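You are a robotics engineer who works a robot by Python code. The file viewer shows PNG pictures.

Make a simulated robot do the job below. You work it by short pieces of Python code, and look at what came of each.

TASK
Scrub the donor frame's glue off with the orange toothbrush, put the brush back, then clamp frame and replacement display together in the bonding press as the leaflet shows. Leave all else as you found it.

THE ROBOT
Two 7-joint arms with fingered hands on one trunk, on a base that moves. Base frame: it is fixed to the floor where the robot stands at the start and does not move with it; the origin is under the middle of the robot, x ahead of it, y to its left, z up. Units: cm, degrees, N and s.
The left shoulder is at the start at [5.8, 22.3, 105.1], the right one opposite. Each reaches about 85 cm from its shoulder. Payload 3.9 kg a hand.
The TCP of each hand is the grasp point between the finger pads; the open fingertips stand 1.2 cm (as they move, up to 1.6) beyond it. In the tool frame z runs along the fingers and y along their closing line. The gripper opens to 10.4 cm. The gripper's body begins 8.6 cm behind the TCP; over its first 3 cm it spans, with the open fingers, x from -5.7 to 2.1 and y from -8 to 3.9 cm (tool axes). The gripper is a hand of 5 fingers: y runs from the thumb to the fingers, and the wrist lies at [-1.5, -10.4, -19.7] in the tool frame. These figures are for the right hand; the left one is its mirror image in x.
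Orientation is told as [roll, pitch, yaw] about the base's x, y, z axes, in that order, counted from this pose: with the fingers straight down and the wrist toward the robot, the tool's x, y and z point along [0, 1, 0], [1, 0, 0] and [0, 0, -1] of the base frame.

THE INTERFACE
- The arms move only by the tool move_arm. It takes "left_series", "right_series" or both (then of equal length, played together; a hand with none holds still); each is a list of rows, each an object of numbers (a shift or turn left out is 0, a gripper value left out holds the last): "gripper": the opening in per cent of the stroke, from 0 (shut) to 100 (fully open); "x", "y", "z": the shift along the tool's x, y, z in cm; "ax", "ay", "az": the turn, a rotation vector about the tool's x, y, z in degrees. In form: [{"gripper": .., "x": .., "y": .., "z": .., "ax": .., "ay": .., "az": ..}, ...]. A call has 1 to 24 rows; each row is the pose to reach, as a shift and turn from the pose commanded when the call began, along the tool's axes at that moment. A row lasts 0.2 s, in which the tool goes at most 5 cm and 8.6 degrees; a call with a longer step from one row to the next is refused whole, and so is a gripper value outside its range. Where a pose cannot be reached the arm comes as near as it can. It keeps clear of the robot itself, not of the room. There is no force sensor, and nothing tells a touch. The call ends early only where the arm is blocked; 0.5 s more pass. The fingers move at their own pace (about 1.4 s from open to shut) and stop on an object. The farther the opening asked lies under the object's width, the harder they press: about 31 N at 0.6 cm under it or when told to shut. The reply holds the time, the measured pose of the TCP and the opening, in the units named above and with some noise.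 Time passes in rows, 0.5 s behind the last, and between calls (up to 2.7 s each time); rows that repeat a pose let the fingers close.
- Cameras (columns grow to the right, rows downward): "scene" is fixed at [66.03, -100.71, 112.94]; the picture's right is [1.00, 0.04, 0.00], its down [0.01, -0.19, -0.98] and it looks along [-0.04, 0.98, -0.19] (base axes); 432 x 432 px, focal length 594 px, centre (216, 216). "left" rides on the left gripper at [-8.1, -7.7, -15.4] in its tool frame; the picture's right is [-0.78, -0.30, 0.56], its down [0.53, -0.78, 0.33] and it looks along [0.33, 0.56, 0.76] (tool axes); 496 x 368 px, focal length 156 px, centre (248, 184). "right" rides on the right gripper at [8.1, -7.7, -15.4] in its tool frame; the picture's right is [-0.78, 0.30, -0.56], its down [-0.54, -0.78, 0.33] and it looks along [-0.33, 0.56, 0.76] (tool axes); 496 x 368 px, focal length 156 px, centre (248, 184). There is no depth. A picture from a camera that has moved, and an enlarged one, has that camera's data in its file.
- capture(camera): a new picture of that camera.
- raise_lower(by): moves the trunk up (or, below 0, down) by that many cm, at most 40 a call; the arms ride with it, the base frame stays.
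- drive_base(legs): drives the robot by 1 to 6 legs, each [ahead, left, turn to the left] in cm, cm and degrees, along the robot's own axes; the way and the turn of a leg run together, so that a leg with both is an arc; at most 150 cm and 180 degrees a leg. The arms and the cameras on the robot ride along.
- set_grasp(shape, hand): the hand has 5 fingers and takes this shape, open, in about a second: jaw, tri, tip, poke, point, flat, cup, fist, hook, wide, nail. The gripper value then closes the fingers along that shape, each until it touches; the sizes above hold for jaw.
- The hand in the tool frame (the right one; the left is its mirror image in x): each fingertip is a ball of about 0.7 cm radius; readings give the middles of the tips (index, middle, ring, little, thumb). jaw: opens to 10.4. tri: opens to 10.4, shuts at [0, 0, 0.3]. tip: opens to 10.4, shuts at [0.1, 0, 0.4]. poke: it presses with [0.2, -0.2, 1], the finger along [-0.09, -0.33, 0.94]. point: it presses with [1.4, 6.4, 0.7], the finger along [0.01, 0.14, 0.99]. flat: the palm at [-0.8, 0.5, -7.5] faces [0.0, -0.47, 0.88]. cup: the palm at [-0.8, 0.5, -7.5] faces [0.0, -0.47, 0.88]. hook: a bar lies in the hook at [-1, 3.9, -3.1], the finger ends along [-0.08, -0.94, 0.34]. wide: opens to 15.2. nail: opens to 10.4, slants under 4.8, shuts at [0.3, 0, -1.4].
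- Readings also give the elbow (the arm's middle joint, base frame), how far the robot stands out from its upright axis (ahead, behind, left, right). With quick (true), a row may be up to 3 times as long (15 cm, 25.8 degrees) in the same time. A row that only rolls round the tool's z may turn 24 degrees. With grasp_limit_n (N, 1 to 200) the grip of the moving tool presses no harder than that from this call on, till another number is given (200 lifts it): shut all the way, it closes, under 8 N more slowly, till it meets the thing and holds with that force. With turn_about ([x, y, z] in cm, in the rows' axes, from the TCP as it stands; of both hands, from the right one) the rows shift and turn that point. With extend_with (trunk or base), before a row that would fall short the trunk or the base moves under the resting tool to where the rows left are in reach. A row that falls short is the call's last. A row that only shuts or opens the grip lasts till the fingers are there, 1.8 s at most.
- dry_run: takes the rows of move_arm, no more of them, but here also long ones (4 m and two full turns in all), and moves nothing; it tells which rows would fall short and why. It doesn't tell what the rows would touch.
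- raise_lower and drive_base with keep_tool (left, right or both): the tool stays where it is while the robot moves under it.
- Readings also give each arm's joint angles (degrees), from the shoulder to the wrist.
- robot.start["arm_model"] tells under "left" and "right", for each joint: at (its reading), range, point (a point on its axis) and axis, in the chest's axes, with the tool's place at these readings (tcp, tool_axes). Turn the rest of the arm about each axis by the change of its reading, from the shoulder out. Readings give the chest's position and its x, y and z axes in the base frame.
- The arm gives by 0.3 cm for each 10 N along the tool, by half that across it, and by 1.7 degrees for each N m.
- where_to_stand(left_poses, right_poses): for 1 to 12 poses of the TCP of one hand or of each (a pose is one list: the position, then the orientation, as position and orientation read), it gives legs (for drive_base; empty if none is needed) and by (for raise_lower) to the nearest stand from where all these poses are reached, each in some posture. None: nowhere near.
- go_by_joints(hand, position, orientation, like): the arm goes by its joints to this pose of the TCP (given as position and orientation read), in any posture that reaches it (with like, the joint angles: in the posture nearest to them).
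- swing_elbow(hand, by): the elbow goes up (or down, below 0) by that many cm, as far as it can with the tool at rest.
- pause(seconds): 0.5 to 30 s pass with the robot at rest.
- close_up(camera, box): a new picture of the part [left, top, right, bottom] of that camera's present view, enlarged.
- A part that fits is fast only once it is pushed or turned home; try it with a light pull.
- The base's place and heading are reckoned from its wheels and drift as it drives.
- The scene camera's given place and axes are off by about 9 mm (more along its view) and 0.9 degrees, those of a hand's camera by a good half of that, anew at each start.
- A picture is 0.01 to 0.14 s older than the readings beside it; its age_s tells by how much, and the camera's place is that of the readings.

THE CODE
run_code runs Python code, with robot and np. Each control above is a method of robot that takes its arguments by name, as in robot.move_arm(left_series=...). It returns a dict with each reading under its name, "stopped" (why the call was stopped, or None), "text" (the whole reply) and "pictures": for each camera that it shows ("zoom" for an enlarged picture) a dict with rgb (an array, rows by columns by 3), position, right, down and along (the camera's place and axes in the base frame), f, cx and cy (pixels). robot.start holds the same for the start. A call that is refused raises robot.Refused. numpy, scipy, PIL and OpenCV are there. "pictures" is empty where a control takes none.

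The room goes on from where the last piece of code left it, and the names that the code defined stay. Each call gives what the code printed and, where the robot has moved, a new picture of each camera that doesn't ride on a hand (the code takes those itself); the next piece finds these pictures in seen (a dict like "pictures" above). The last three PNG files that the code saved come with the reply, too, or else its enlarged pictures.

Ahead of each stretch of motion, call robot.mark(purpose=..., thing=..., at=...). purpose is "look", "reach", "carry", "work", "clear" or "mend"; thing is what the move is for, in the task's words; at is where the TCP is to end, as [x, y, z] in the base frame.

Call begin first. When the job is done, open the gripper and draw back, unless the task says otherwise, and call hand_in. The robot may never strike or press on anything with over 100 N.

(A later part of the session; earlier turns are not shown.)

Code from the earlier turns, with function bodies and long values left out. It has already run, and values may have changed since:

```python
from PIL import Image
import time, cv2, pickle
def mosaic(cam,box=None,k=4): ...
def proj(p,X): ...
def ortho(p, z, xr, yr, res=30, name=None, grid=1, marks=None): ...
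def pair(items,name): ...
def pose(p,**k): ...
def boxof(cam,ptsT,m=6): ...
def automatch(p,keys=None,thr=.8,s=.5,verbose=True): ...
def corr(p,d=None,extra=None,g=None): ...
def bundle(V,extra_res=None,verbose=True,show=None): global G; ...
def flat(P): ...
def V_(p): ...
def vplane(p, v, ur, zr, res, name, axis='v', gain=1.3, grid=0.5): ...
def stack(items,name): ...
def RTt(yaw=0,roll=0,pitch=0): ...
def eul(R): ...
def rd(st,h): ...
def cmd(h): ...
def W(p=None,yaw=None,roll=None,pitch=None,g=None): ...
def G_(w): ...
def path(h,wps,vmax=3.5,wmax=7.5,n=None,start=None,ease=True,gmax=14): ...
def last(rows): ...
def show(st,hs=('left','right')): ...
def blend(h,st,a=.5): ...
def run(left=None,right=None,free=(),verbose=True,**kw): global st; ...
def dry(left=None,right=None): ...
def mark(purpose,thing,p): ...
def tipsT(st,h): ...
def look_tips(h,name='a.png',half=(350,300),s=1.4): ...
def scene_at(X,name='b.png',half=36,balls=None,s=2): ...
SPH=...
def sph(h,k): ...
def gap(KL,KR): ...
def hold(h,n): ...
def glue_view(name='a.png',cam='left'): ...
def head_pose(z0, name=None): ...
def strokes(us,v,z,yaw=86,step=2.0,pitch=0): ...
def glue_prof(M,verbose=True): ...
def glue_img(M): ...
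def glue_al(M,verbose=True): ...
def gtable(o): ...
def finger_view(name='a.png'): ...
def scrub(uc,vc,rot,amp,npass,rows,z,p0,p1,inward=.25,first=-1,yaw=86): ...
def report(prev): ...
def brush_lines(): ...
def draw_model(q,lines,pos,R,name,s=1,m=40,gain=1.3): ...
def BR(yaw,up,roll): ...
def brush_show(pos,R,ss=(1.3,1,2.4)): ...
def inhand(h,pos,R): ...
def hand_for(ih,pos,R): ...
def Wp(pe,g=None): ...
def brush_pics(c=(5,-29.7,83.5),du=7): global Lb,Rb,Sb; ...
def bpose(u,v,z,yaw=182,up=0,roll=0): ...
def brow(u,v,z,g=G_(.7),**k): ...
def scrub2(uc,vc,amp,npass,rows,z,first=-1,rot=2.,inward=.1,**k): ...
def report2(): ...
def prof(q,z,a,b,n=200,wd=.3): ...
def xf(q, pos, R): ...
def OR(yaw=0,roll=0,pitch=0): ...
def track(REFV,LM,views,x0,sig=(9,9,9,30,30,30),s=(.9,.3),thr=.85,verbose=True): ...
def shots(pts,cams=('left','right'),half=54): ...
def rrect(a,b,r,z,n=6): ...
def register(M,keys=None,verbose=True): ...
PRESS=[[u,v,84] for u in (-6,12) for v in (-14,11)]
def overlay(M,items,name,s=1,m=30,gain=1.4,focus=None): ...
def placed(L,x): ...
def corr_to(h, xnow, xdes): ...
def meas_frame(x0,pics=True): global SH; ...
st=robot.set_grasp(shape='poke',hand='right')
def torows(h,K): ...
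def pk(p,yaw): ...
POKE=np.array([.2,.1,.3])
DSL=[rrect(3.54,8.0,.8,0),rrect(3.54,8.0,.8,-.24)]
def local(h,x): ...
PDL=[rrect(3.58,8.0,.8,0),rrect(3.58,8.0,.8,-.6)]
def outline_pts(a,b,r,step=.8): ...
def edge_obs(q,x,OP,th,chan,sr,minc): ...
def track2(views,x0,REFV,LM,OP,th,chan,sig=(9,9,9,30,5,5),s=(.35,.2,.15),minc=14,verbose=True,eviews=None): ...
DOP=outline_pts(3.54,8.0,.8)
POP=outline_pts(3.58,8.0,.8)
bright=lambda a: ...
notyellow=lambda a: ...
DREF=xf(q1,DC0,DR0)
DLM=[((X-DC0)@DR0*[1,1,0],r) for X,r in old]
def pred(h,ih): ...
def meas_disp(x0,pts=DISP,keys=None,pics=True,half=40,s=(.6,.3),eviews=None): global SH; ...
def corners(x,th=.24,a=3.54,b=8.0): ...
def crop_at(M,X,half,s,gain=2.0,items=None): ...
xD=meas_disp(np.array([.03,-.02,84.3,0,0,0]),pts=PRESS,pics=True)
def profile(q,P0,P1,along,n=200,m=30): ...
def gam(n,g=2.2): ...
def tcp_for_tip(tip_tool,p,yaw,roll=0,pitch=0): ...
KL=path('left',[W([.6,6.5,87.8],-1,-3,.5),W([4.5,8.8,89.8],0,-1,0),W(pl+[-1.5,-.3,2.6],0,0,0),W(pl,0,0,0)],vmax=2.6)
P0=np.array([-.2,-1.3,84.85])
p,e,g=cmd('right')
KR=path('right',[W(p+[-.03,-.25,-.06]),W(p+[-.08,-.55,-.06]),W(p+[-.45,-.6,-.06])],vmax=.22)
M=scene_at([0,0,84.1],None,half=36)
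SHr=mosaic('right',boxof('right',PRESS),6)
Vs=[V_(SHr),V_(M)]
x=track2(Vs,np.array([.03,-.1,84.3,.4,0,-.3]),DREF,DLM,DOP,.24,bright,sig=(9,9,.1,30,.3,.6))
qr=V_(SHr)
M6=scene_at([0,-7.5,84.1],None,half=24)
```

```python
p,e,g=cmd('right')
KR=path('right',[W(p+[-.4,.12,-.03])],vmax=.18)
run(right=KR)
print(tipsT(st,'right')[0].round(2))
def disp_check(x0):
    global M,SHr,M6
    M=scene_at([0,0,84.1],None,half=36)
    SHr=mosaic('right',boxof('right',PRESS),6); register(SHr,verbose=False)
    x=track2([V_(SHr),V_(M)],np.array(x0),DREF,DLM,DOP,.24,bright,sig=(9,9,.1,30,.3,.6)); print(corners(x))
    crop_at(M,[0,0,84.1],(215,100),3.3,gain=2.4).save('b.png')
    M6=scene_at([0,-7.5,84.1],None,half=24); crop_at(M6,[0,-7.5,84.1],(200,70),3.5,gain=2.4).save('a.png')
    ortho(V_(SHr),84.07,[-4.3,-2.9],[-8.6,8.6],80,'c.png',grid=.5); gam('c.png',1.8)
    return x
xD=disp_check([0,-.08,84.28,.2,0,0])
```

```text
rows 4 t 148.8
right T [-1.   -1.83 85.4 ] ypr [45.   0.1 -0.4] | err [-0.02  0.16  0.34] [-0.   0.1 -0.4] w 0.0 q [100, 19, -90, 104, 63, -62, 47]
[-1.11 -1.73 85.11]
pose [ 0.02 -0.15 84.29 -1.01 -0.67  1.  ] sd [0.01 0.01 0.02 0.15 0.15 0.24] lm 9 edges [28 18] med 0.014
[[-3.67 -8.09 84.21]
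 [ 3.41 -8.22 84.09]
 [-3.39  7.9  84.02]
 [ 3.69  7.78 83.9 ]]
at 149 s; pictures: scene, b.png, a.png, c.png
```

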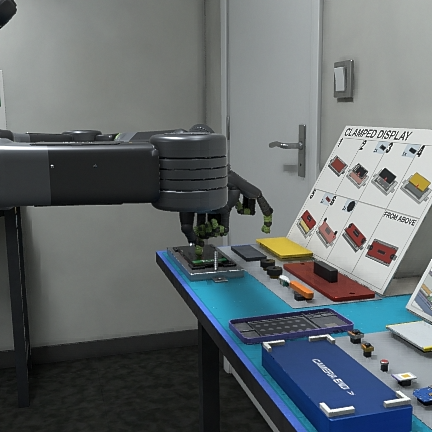

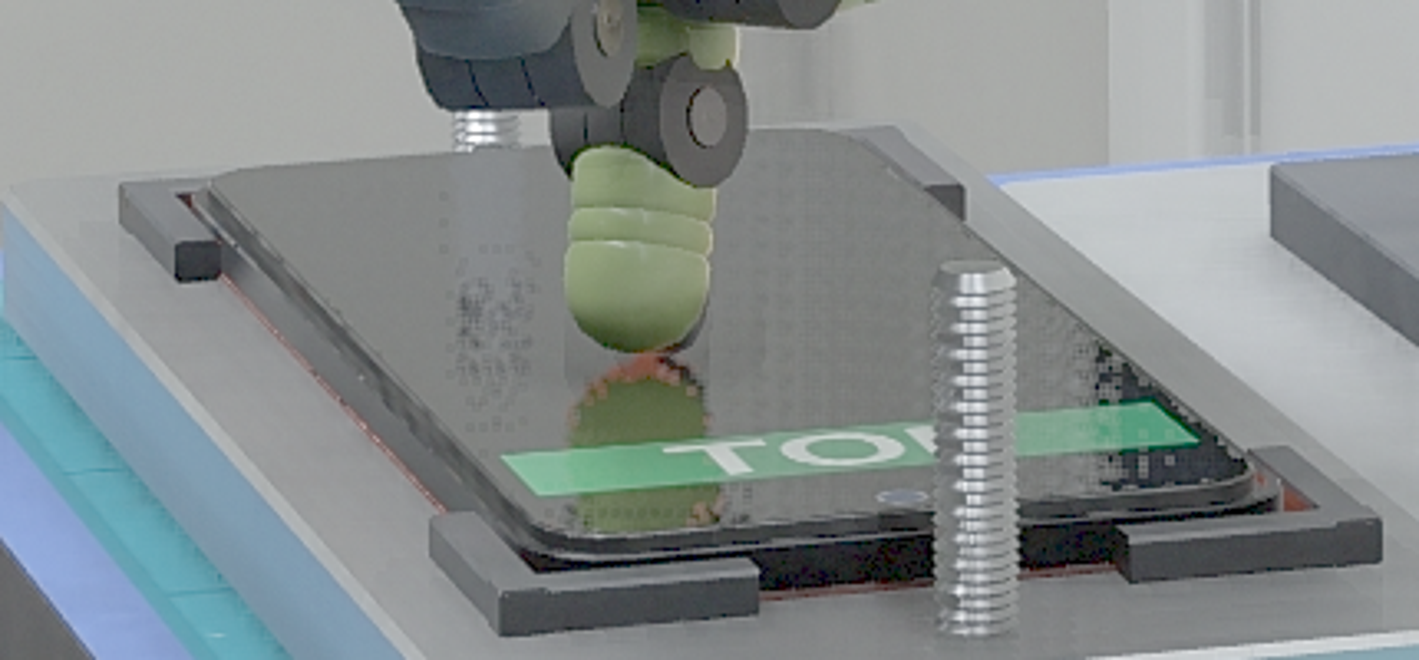

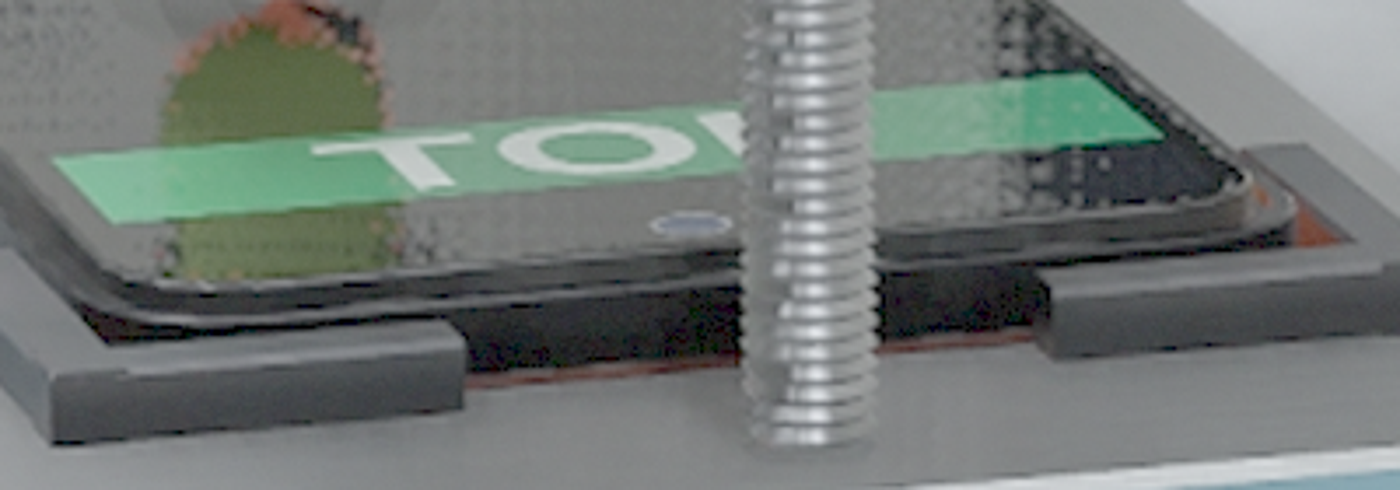

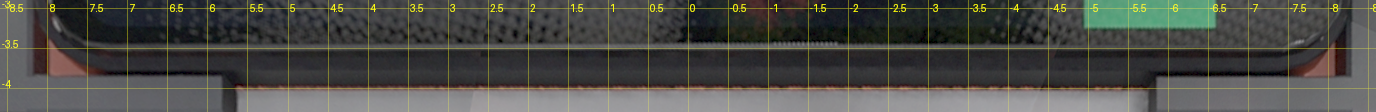

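```python
p,e,g=cmd('right')
PR=np.array([18.6,-5.5,85.0])
KR=path('right',[W(p+[.1,.05,1.5]),W([3,-2.6,89]),W(pk(PR+[-3,.2,3],45)),W(pk(PR,45))],vmax=2.8)
print(len(KR),gap(hold('left',1),KR))
mark('reach','yellow pad',KR[-1][:3])
run(right=KR)
M=scene_at([0,0,84.1],None,half=36); crop_at(M,[0,0,84.1],(215,100),3.3,gain=2.4).save('c.png')
PADP=np.array([[18.8+a,4.2+b,83.66] for a in(-6,6) for b in(-11,11)])
SH=shots(PADP,half=40)
for c in ('left','right'): register(SH[c],verbose=True)
xP=track2([V_(SH[c]) for c in SH],np.array([18.8,4.2,83.66,-.9,0,0]),DREF,[],POP,.6,notyellow,sig=(9,9,.1,30,.2,.2))
overlay(SH['left'],placed(PDL,xP),'a.png',.8,m=120); overlay(SH['right'],placed(PDL,xP),'b.png',1,m=120)
```

```text
10 [6.1 4.2 3.4 4.  5.3 7.  6.5 6.2 6.  6. ]
rows 10 t 151.3
right T [18.6  -5.67 85.24] ypr [44.9 -0.1 -0.2] | err [-0.07  0.04 -0.06] [-0.1 -0.1 -0.2] w 0.0 q [97, 7, -83, 51, 84, -56, -1]
ph1 [ 0.07 -0.15] 0.97
nut1 [-0.02 -0.11] 0.98
pose [18.91  3.88 83.69 -0.43  0.04  0.01] sd [0.01 0.01 0.01 0.11 0.08 0.11] lm 0 edges [50 48  9] med 0.015
at 151 s; pictures: scene, c.png, a.png, b.png
```

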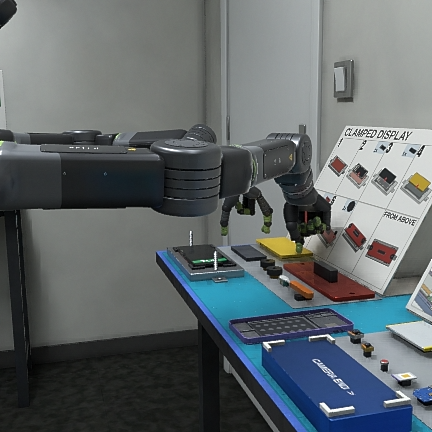

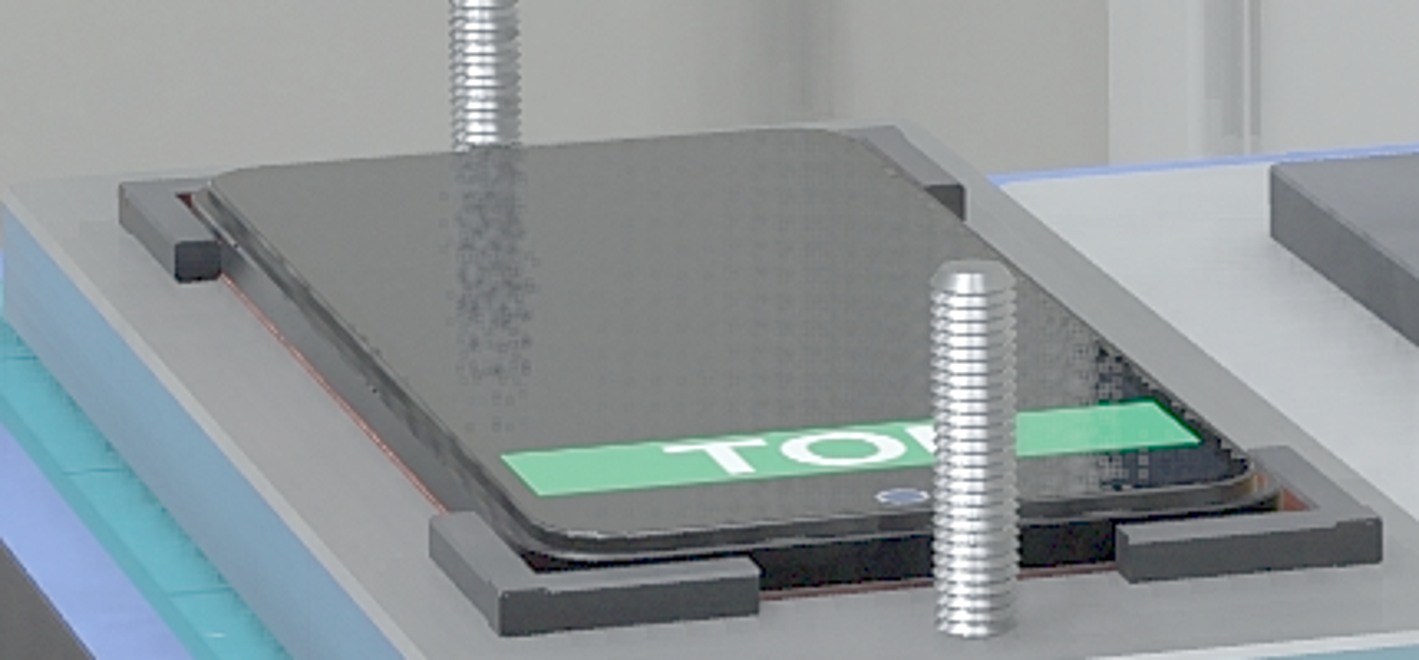

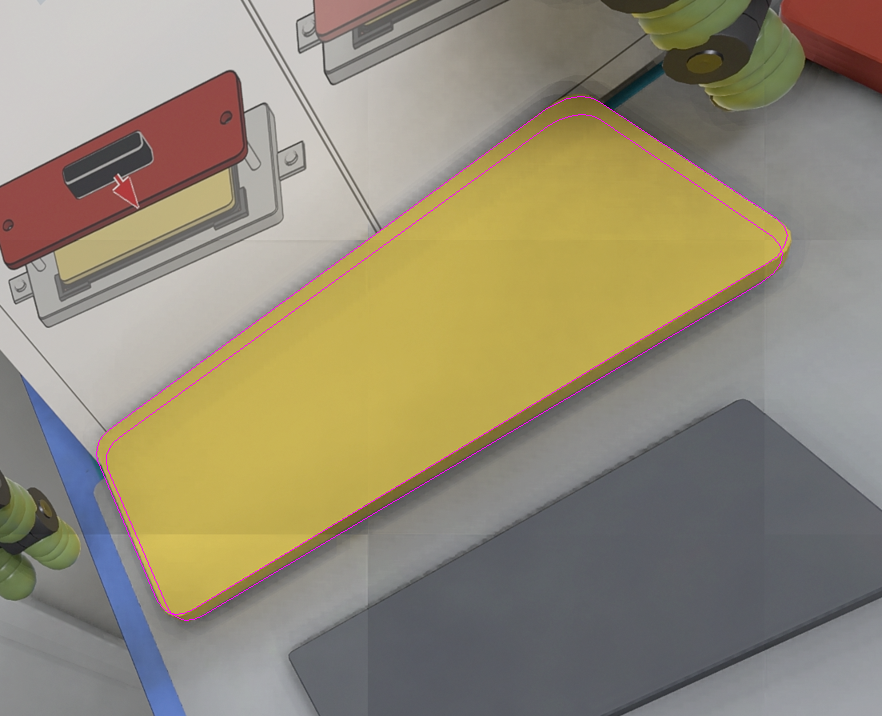

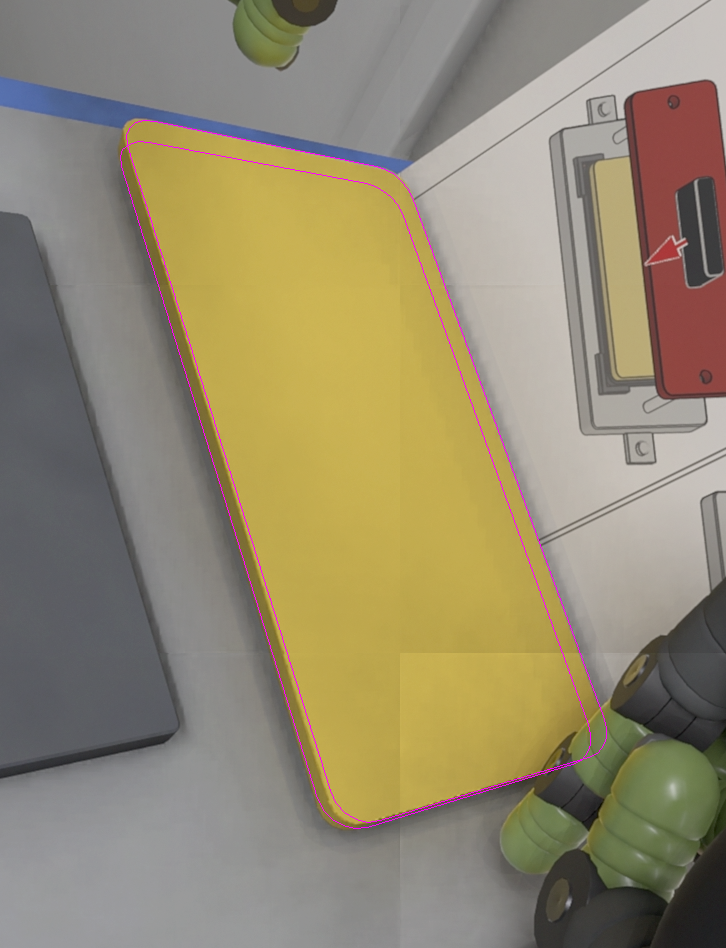

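```python
ql,qr=V_(SH['left']),V_(SH['right'])
def slant(q,u0,ang,vr=(1,11),sr=(2.5,9),res=30,dyaw=0):
    v=vr[1]-(np.arange(int((vr[1]-vr[0])*res))+.5)/res; s=sr[1]-(np.arange(int((sr[1]-sr[0])*res))+.5)/res
    Vv,S=np.meshgrid(v,s); X=np.stack([u0+S*np.sin(np.radians(ang))+(Vv-4)*dyaw,Vv,83.15+S*np.cos(np.radians(ang))],-1)
    uv=proj(q,X)-.5
    return cv2.remap(q['rgb'],uv[...,0].astype(np.float32),uv[...,1].astype(np.float32),cv2.INTER_CUBIC)
from scipy.ndimage import gaussian_filter
def sc(p):
    a=slant(ql,p[0],p[1],sr=(2,6.5),dyaw=p[2]).astype(float).mean(2); b=slant(qr,p[0],p[1],sr=(2,6.5),dyaw=p[2]).astype(float).mean(2)
    a=gaussian_filter(a,2)-gaussian_filter(a,12); b=gaussian_filter(b,2)-gaussian_filter(b,12)
    return -np.corrcoef(a.ravel(),b.ravel())[0,1]
from scipy.optimize import minimize
best=min([(sc([u0,an,0]),u0,an) for u0 in np.arange(22,24.1,.2) for an in (20,25,29,33)]); print(best)
r=minimize(sc,[best[1],best[2],0],method='Nelder-Mead',options=dict(initial_simplex=np.array([best[1],best[2],0])+np.vstack([np.zeros(3),np.diag([.15,2,.02])]),xatol=.003)); print(r.x,r.fun)
Image.fromarray(np.vstack([slant(q,r.x[0],r.x[1],vr=(-6,14),sr=(-1,8),res=40,dyaw=r.x[2]) for q in (ql,qr)])).save('a.png')
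ortho(ql,83.06,[8,24],[-7,15],45,'/tmp/w/1.bmp'); ortho(qr,83.06,[8,24],[-7,15],45,'/tmp/w/2.bmp'); stack(['/tmp/w/1.bmp','/tmp/w/2.bmp'],'b.png')
print(tipsT(st,'left').round(2),tipsT(st,'right')[0].round(2))
```

```text
(np.float64(-0.9839164879429744), np.float64(22.799999999999997), 29)
[22.75417334 30.17744882 -0.00366397] -0.9941968745303329
[[18.84 13.61 84.94]
 [18.95 15.5  84.98]
 [13.28 17.01 90.81]
 [13.19 18.2  91.53]
 [ 9.13 14.69 85.02]] [18.49 -5.58 84.95]
at 151 s; pictures: a.png, b.png
```

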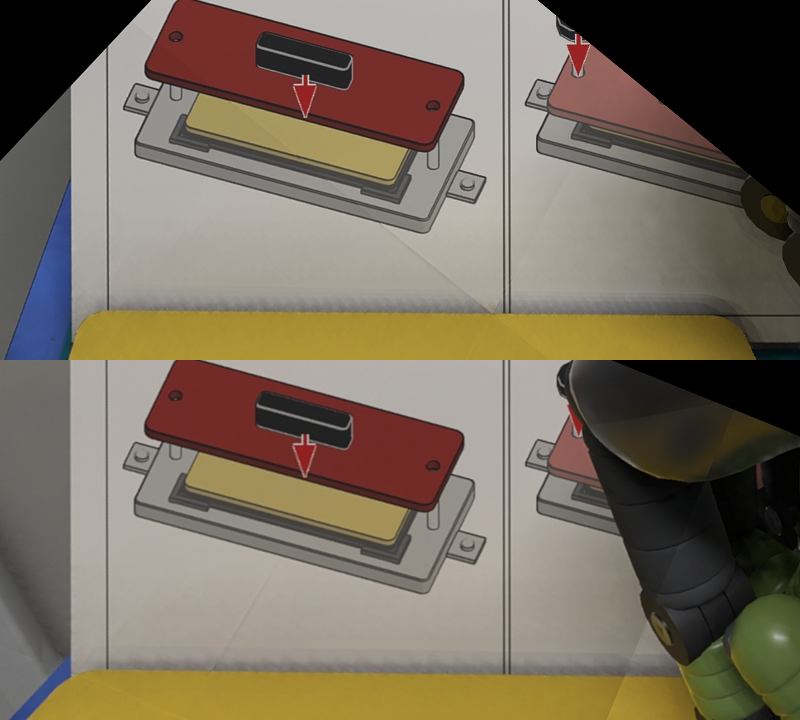

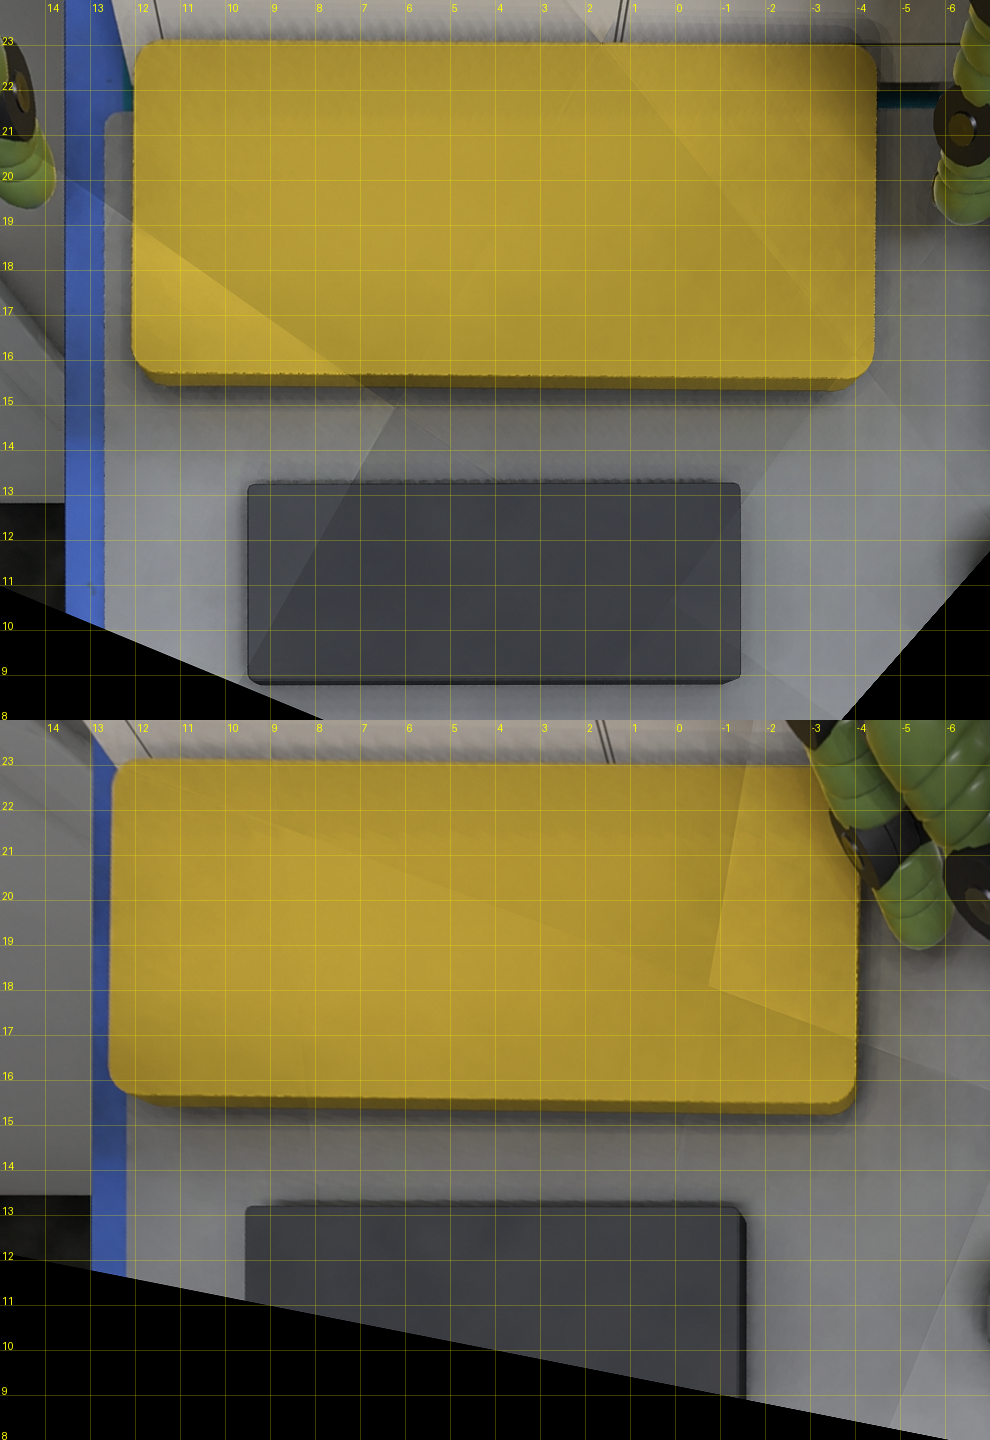

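```python
IDX=np.array([-.93,4.82,.42])
def LI(p,yaw=-20): return W(tcp_for_tip(IDX,p,yaw),yaw,0,0)
def RI(p,yaw=22): return W(pk(p,yaw),yaw,0,0)
uc=18.7; zc=83.38
KL=path('left',[LI([uc,13.3,84.3],-14),LI([uc,13.1,zc+.1]),LI([uc,12.3,zc])],vmax=.8,n=9)
KR=path('right',[RI([uc,-5.45,84.3],30),RI([uc,-5.3,zc+.1]),RI([uc,-4.5,zc])],vmax=.8,n=9)
print(len(KL),len(KR),gap(KL,KR))
KL2=path('left',[LI([uc,12.3,zc+.5]),LI([uc-1.5,12.3,zc+.6]),LI([11.9,12.4,zc+.6]),LI([11.0,12.4,zc+.4]),LI([11.0,12.4,zc])],start=last(KL),vmax=1.0)
KR2=path('right',[RI([uc,-4.5,zc+.5]),RI([uc-1.5,-4.5,zc+.6]),RI([11.9,-4.4,zc+.6]),RI([11.0,-4.4,zc+.4]),RI([11.0,-4.4,zc])],start=last(KR),vmax=1.0)
print(len(KL2),len(KR2),gap(KL2,KR2))
dry(KL+KL2,KR+KR2)
for a,b in zip(KL,KR): print((a[:3]+RTt(*a[3:6])@IDX).round(2),(b[:3]+RTt(*b[3:6])@POKE).round(2),a[3].round(),b[3].round())
print(SPH)
```

```text
9 9 [6.  6.1 6.2 6.3 6.4 6.3 5.8 5.  4.7]
11 11 [4.7 4.7 4.7 4.7 4.7 4.7 4.7 4.7 4.7 4.7 4.7]
every row is in reach
left fingertips at the last pose, as now bent (base frame): [[64.9, 30.1, 83.4], [65.1, 31.9, 83.4], [59.5, 33.7, 89.3], [59.5, 34.8, 90.0], [55.2, 31.3, 83.5]]
right fingertips at the last pose, as now bent (base frame): [[70.0, 14.1, 83.3], [70.3, 13.0, 88.3], [71.1, 11.6, 89.1], [71.8, 10.6, 89.8], [69.5, 14.2, 87.7]]
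[18.79 13.66 84.97] [18.61 -5.5  84.97] -1.0 44.0
[18.77 13.55 84.83] [18.65 -5.49 84.84] -5.0 40.0
[18.74 13.44 84.64] [18.67 -5.48 84.64] -9.0 35.0
[18.71 13.33 84.38] [18.69 -5.46 84.39] -13.0 31.0
[18.69 13.21 84.02] [18.7  -5.43 84.08] -17.0 27.0
[18.7  13.12 83.63] [18.7  -5.37 83.67] -19.0 23.0
[18.7  12.86 83.41] [18.7  -5.08 83.42] -20.0 22.0
[18.7  12.44 83.38] [18.7  -4.64 83.38] -20.0 22.0
[18.7  12.3  83.38] [18.7  -4.5  83.38] -20.0 22.0
[[  8.1  -7.7 -15.4   3. ]
 [  4.   -8.  -16.    3. ]
 [ -1.5  -2.  -10.    4.2]
 [ -1.5 -10.4 -19.7   5. ]
 [ -1.5  -6.  -15.    4.5]
 [  0.    4.5  -3.5   1.8]
 [  0.    3.   -7.    2.2]
 [  0.   -4.   -4.    1.8]
 [  0.    0.    0.    1.5]]
at 151 s; pictures: scene
```

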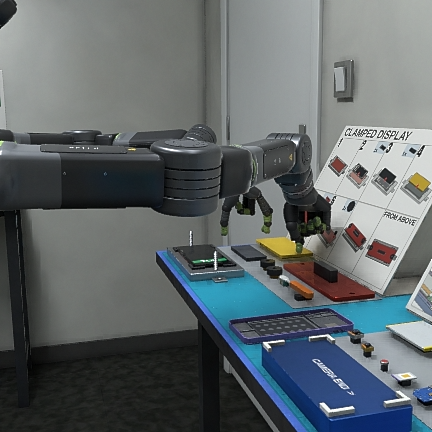

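```python
mark('reach','yellow pad',KL[-1][:3])
run(left=KL,right=KR)
print(tipsT(st,'left').round(2),tipsT(st,'right')[0].round(2)); print(st['left_fingertips'][0],st['right_fingertips'][0])
def meas_pad(x0,sig=(9,9,.3,30,3,5),pics=True,keys=None):
    global SH
    pts=np.array([x0[:3]+np.array([a,b,0]) for a in(-6,6) for b in(-11,11)])
    SH=shots(pts,half=40)
    for c in ('left','right'):
        if c in SH: register(SH[c],keys,verbose=False)
    x=track2([V_(SH[c]) for c in SH],np.array(x0),DREF,[],POP,.6,notyellow,sig=sig)
    if pics:
        for c,n,s_ in (('left','a',.8),('right','b',1),('scene','c',2.2)):
            if c in SH: overlay(SH[c],placed(PDL,x),n+'.png',s_,m=90 if c!='scene' else 50)
    return x
xP=meas_pad(xP)
```

```text
rows 9 t 153.3
left T [14.69 14.96 83.66] ypr [-19.5  -0.2   0.1] | err [ 0.2   0.14 -0.14] [ 0.5 -0.2  0.1] w 8.16 q [94, 47, -83, 83, 75, -57, 18]
right T [18.53 -4.89 83.7 ] ypr [22.  -0.2  0. ] | err [-0.15 -0.17  0.02] [-0.  -0.2  0. ] w 0.0 q [99, 5, -92, 57, 70, -57, 37]
[[19.01 12.64 83.24]
 [19.66 14.22 83.29]
 [14.83 17.51 89.15]
 [15.15 18.66 89.87]
 [10.13 16.71 83.38]] [18.47 -4.76 83.41]
[-0.74, 4.84, 0.42] [0.15, -0.01, 0.29]
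pose [19.02  4.22 83.62 -1.28 -0.52 -0.52] sd [0.01 0.03 0.01 0.15 0.24 0.18] lm 0 edges [45 43  4] med 0.013
at 153 s; pictures: scene, a.png, b.png, c.png
```

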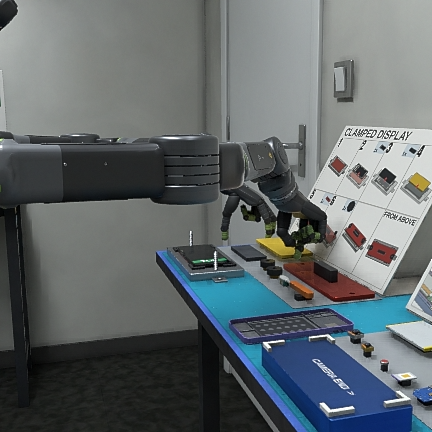

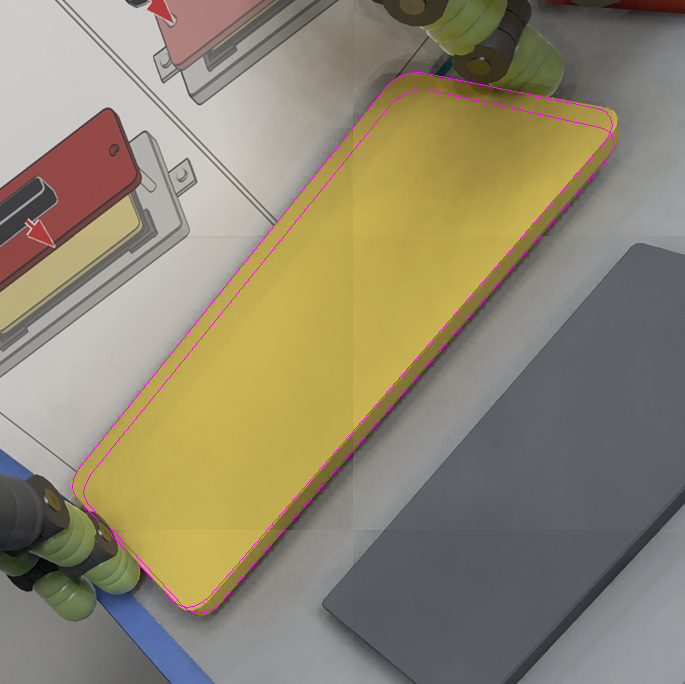

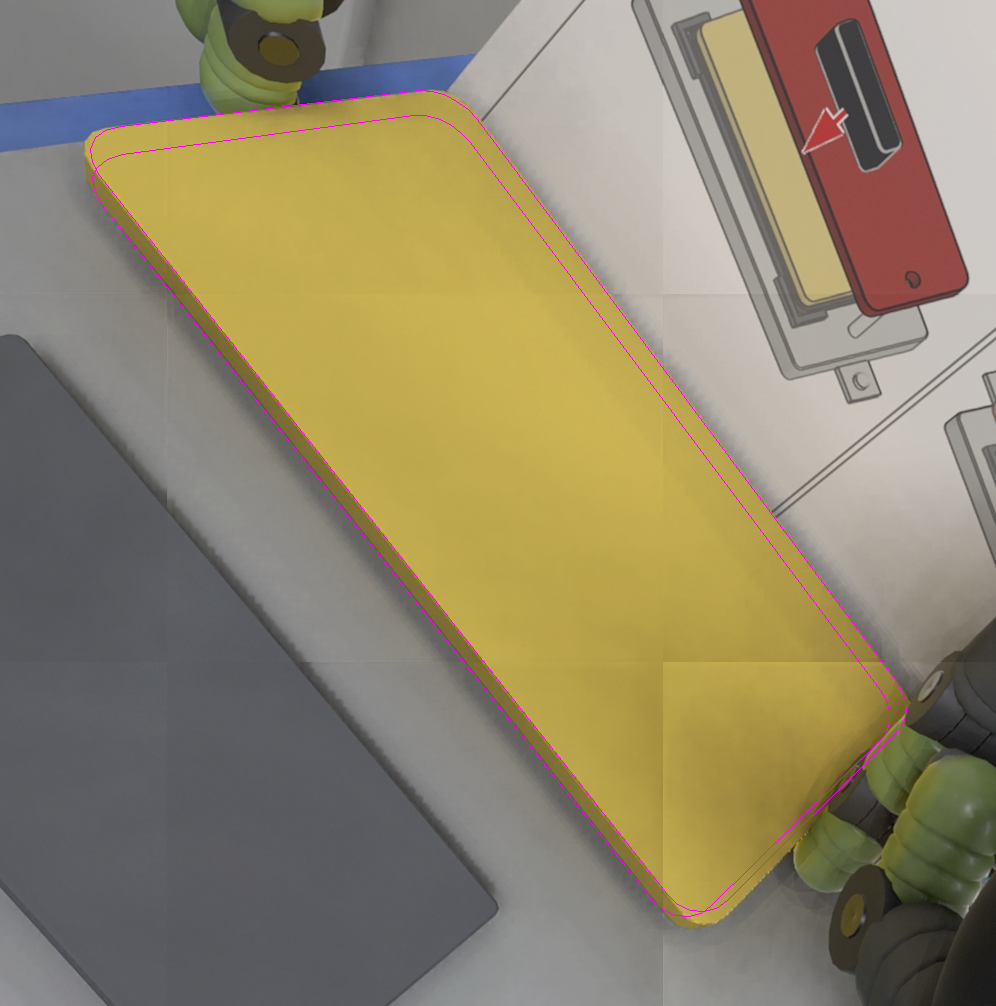

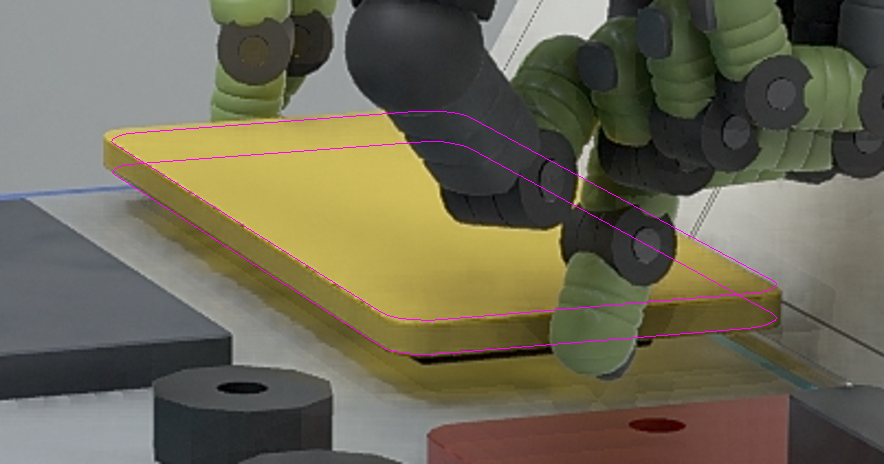

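```python
KL2=path('left',[LI([uc,12.22,zc+.55]),LI([uc-1.5,12.22,zc+.65]),LI([11.9,12.3,zc+.65]),LI([11.0,12.32,zc+.45]),LI([11.0,12.32,zc+.05])],vmax=1.0)
KR2=path('right',[RI([uc,-4.46,zc+.5]),RI([uc-1.5,-4.46,zc+.6]),RI([11.9,-4.38,zc+.6]),RI([11.0,-4.36,zc+.4]),RI([11.0,-4.36,zc])],vmax=1.0)
print(len(KL2),len(KR2))
mark('carry','yellow pad',KL2[-1][:3])
run(left=KL2,right=KR2)
print(tipsT(st,'left').round(2),tipsT(st,'right')[0].round(2)); print(st['left_fingertips'][0],st['right_fingertips'][0])
xP=meas_pad(np.array([11.25,4.1,83.67,-1,0,0]))
```

```text
11 11
rows 11 t 156.0
left T [ 6.89 15.28 83.8 ] ypr [-19.4  -0.2   0.2] | err [ 0.1   0.44 -0.05] [ 0.6 -0.2  0.2] w 8.31 q [92, 58, -82, 103, 69, -59, 29]
right T [10.91 -4.73 83.45] ypr [21.8 -0.1 -0.1] | err [-0.07 -0.15 -0.23] [-0.2 -0.1 -0.1] w 0.0 q [101, 13, -94, 81, 62, -62, 55]
[[11.26 12.86 83.36]
 [11.86 14.55 83.42]
 [ 7.04 17.83 89.29]
 [ 7.36 18.98 90.01]
 [ 2.32 17.03 83.53]] [10.11 -4.55 83.48]
[-0.83, 4.92, 0.43] [0.47, -0.67, -0.03]
pose [11.28  4.33 83.39 -2.59 -0.16 -1.89] sd [0.01 0.02 0.02 0.15 0.22 0.15] lm 0 edges [41 41 19] med 0.015
at 156 s; pictures: scene, a.png, b.png, c.png
```

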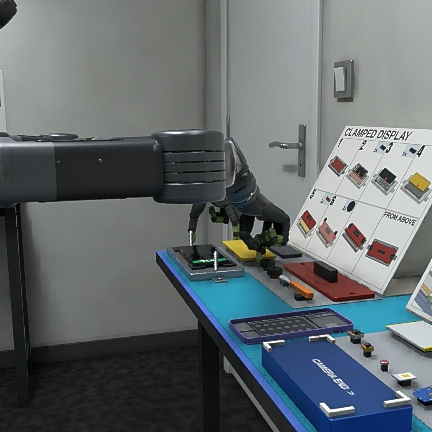

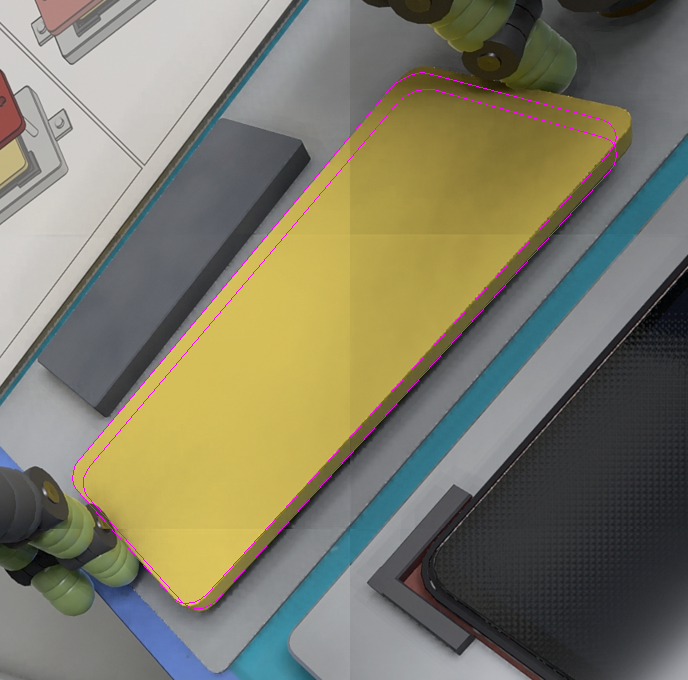

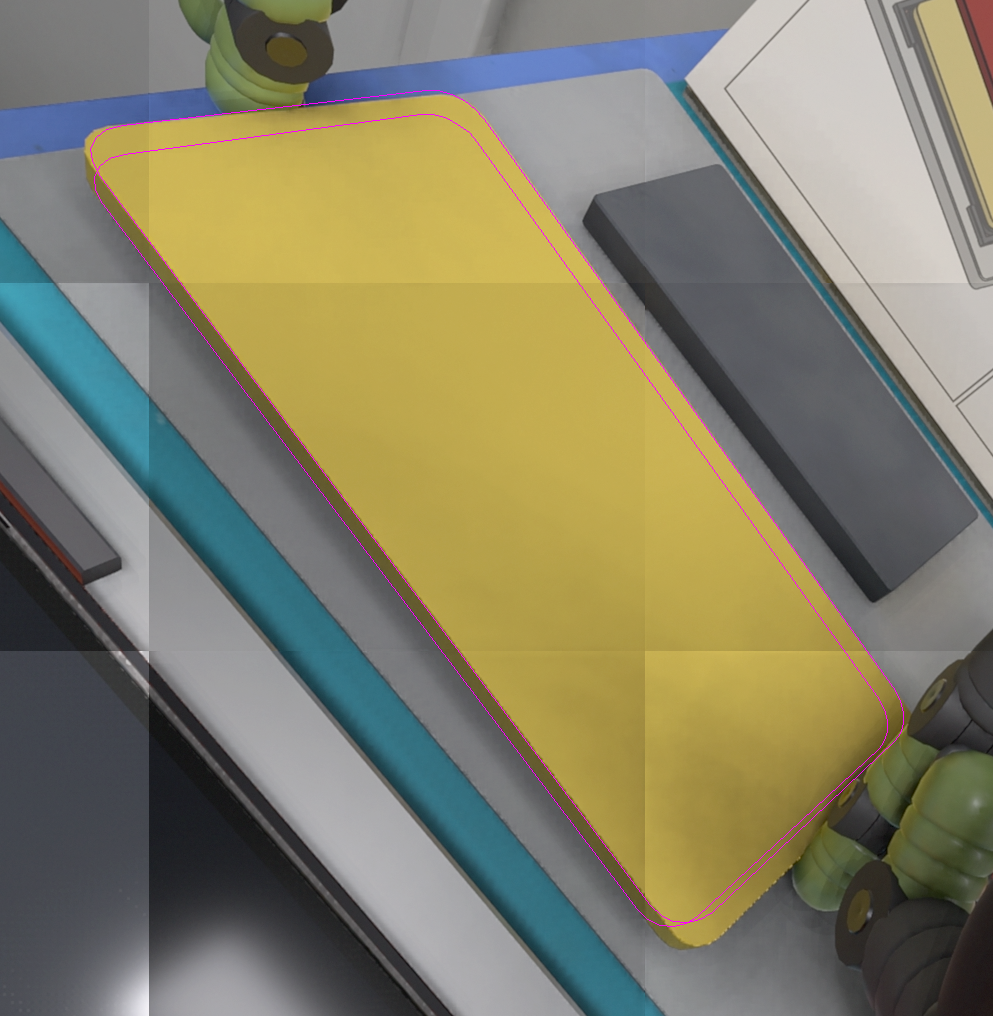

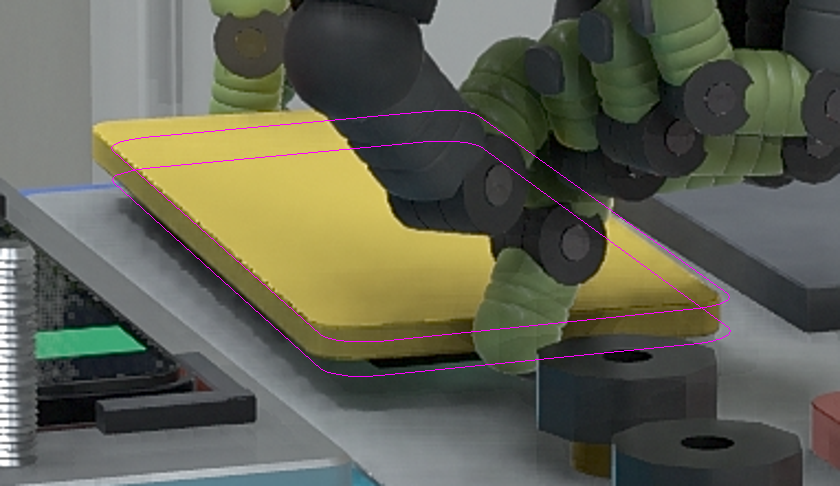

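```python
KL=path('left',[LI([11.1,13.4,83.6]),LI([11.6,13.0,85.6],-16),W([10.0,7.5,86.6],-6,0,0),W([11.0,4.1,85.9],-2.3,0,0,G_(8.0))],vmax=2.2)
KR=path('right',[RI([10.7,-5.3,83.8]),RI([11.0,-5.9,86.2],20),W([14.5,-13,90.5],8,0,0),W([16.6,-18.0,91.5],0,0,0)],vmax=2.4)
n=max(len(KL),len(KR)); print(len(KL),len(KR),gap(KL,KR))
mark('reach','yellow pad',KL[-1][:3])
run(left=KL,right=KR)
xP=meas_pad(np.array([11.0,4.1,83.69,-2.3,0,0]),sig=(9,9,.03,30,.1,.1))
print(local('left',xP))
ortho(V_(SH['left']),83.06,[4,23],[-7,14],45,'b.png')
```

```text
9 9 [5.8 5.8 4.5 4.  3.7 3.6 3.7 4.1 4.2]
rows 9 t 159.4
left T [11.05  4.1  85.84] ypr [-2.2 -0.  -0.1] | err [ 0.05  0.   -0.06] [ 0.1 -0.  -0.1] w 7.83 q [96, 36, -84, 96, 56, -74, 60]
right T [ 16.41 -17.91  91.44] ypr [-0.2  0.1 -0.2] | err [-0.19  0.09 -0.06] [-0.2  0.1 -0.2] w 0.0 q [108, 24, -92, 78, 66, -72, 59]
pose [10.97  3.81 83.67 -3.06 -0.   -0.38] sd [0.01 0.01 0.02 0.12 0.09 0.17] lm 0 edges [34 10 28] med 0.01
[[ 4.81 -0.51  1.74]
 [ 4.79  1.2   1.8 ]
 [-4.72  0.18  1.85]]
at 159 s; pictures: scene, a.png, c.png, b.png
```

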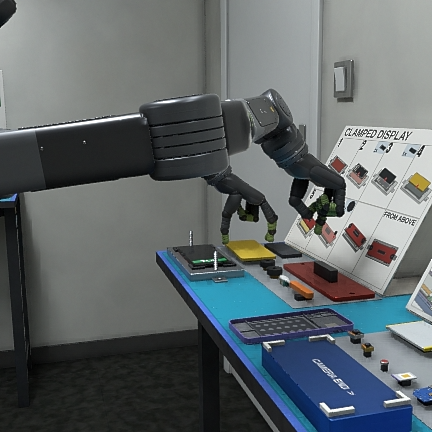

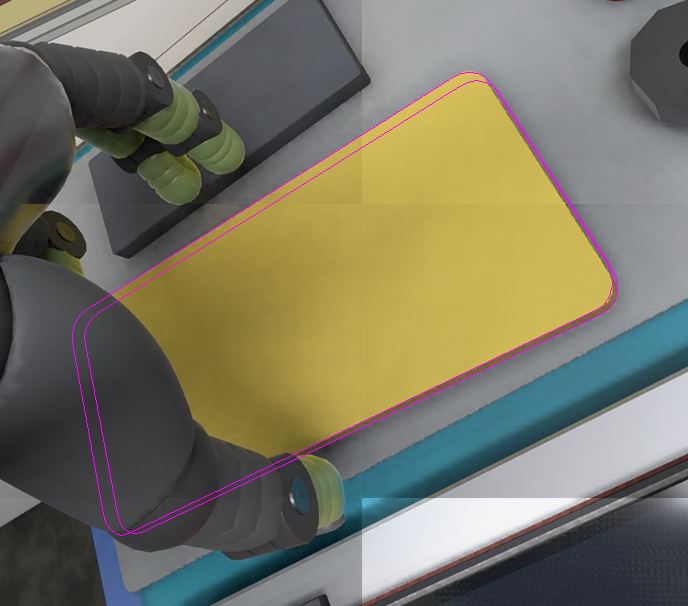

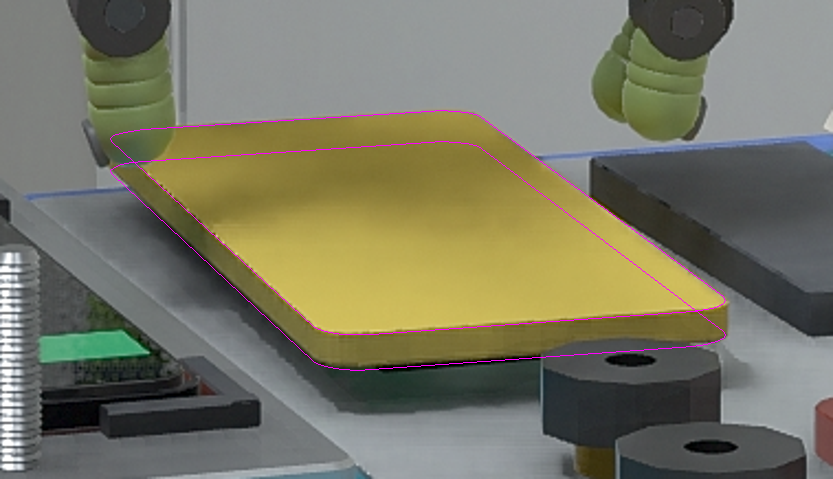

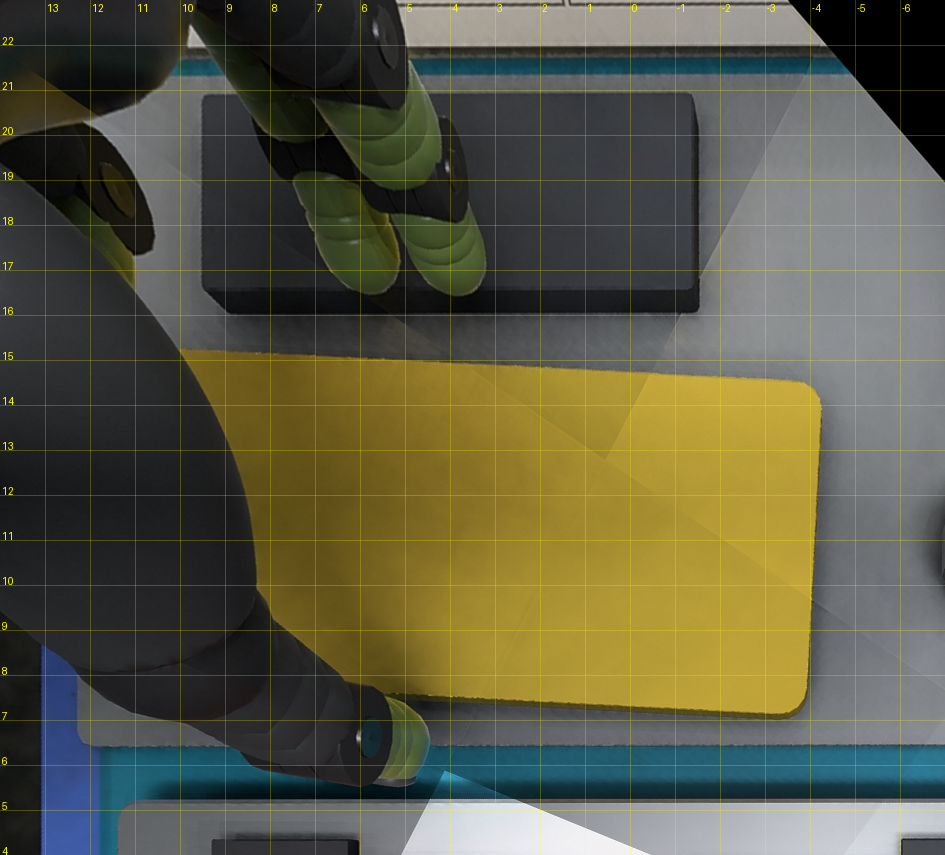

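```python
Pg=np.array([10.93,3.8,83.8])
KL=path('left',[W(Pg+[0,.03,1.0],-3,0,0,G_(7.8)),W(Pg,-3,0,0,G_(7.8))],vmax=.7)
KL+=path('left',[W(g=G_(6.6))],start=last(KL),gmax=5); KL+=[KL[-1]]
mark('reach','yellow pad',Pg)
run(left=KL,grasp_limit_n=12)
print(local('left',xP),st['left_fingertips'])
xP=meas_pad(xP,sig=(9,9,.1,30,1,1))
print(local('left',xP))
```

```text
rows 10 t 162.5
left T [10.88  3.82 83.9 ] ypr [-2.8 -0.2 -0.1] | err [-0.05  0.02  0.1 ] [ 0.2 -0.2 -0.1] w 6.75 q [94, 36, -84, 96, 54, -72, 60]
[[ 3.97 -0.91 -0.2 ]
 [ 4.05  0.76 -0.2 ]
 [-4.2   0.04 -0.02]] [[-0.93, 4.06, 0.41], [0.74, 4.15, 0.41], [2.35, -0.57, -6.33], [3.53, -0.59, -6.95], [0.05, -4.11, 0.27]]
pose [10.87  3.83 83.66 -3.65 -0.55 -0.34] sd [0.01 0.01 0.02 0.16 0.19 0.18] lm 0 edges [29 10 19] med 0.01
[[ 4.08 -0.88 -0.19]
 [ 4.15  0.79 -0.18]
 [-4.1  -0.02 -0.01]]
at 163 s; pictures: scene, a.png, b.png, c.png
```

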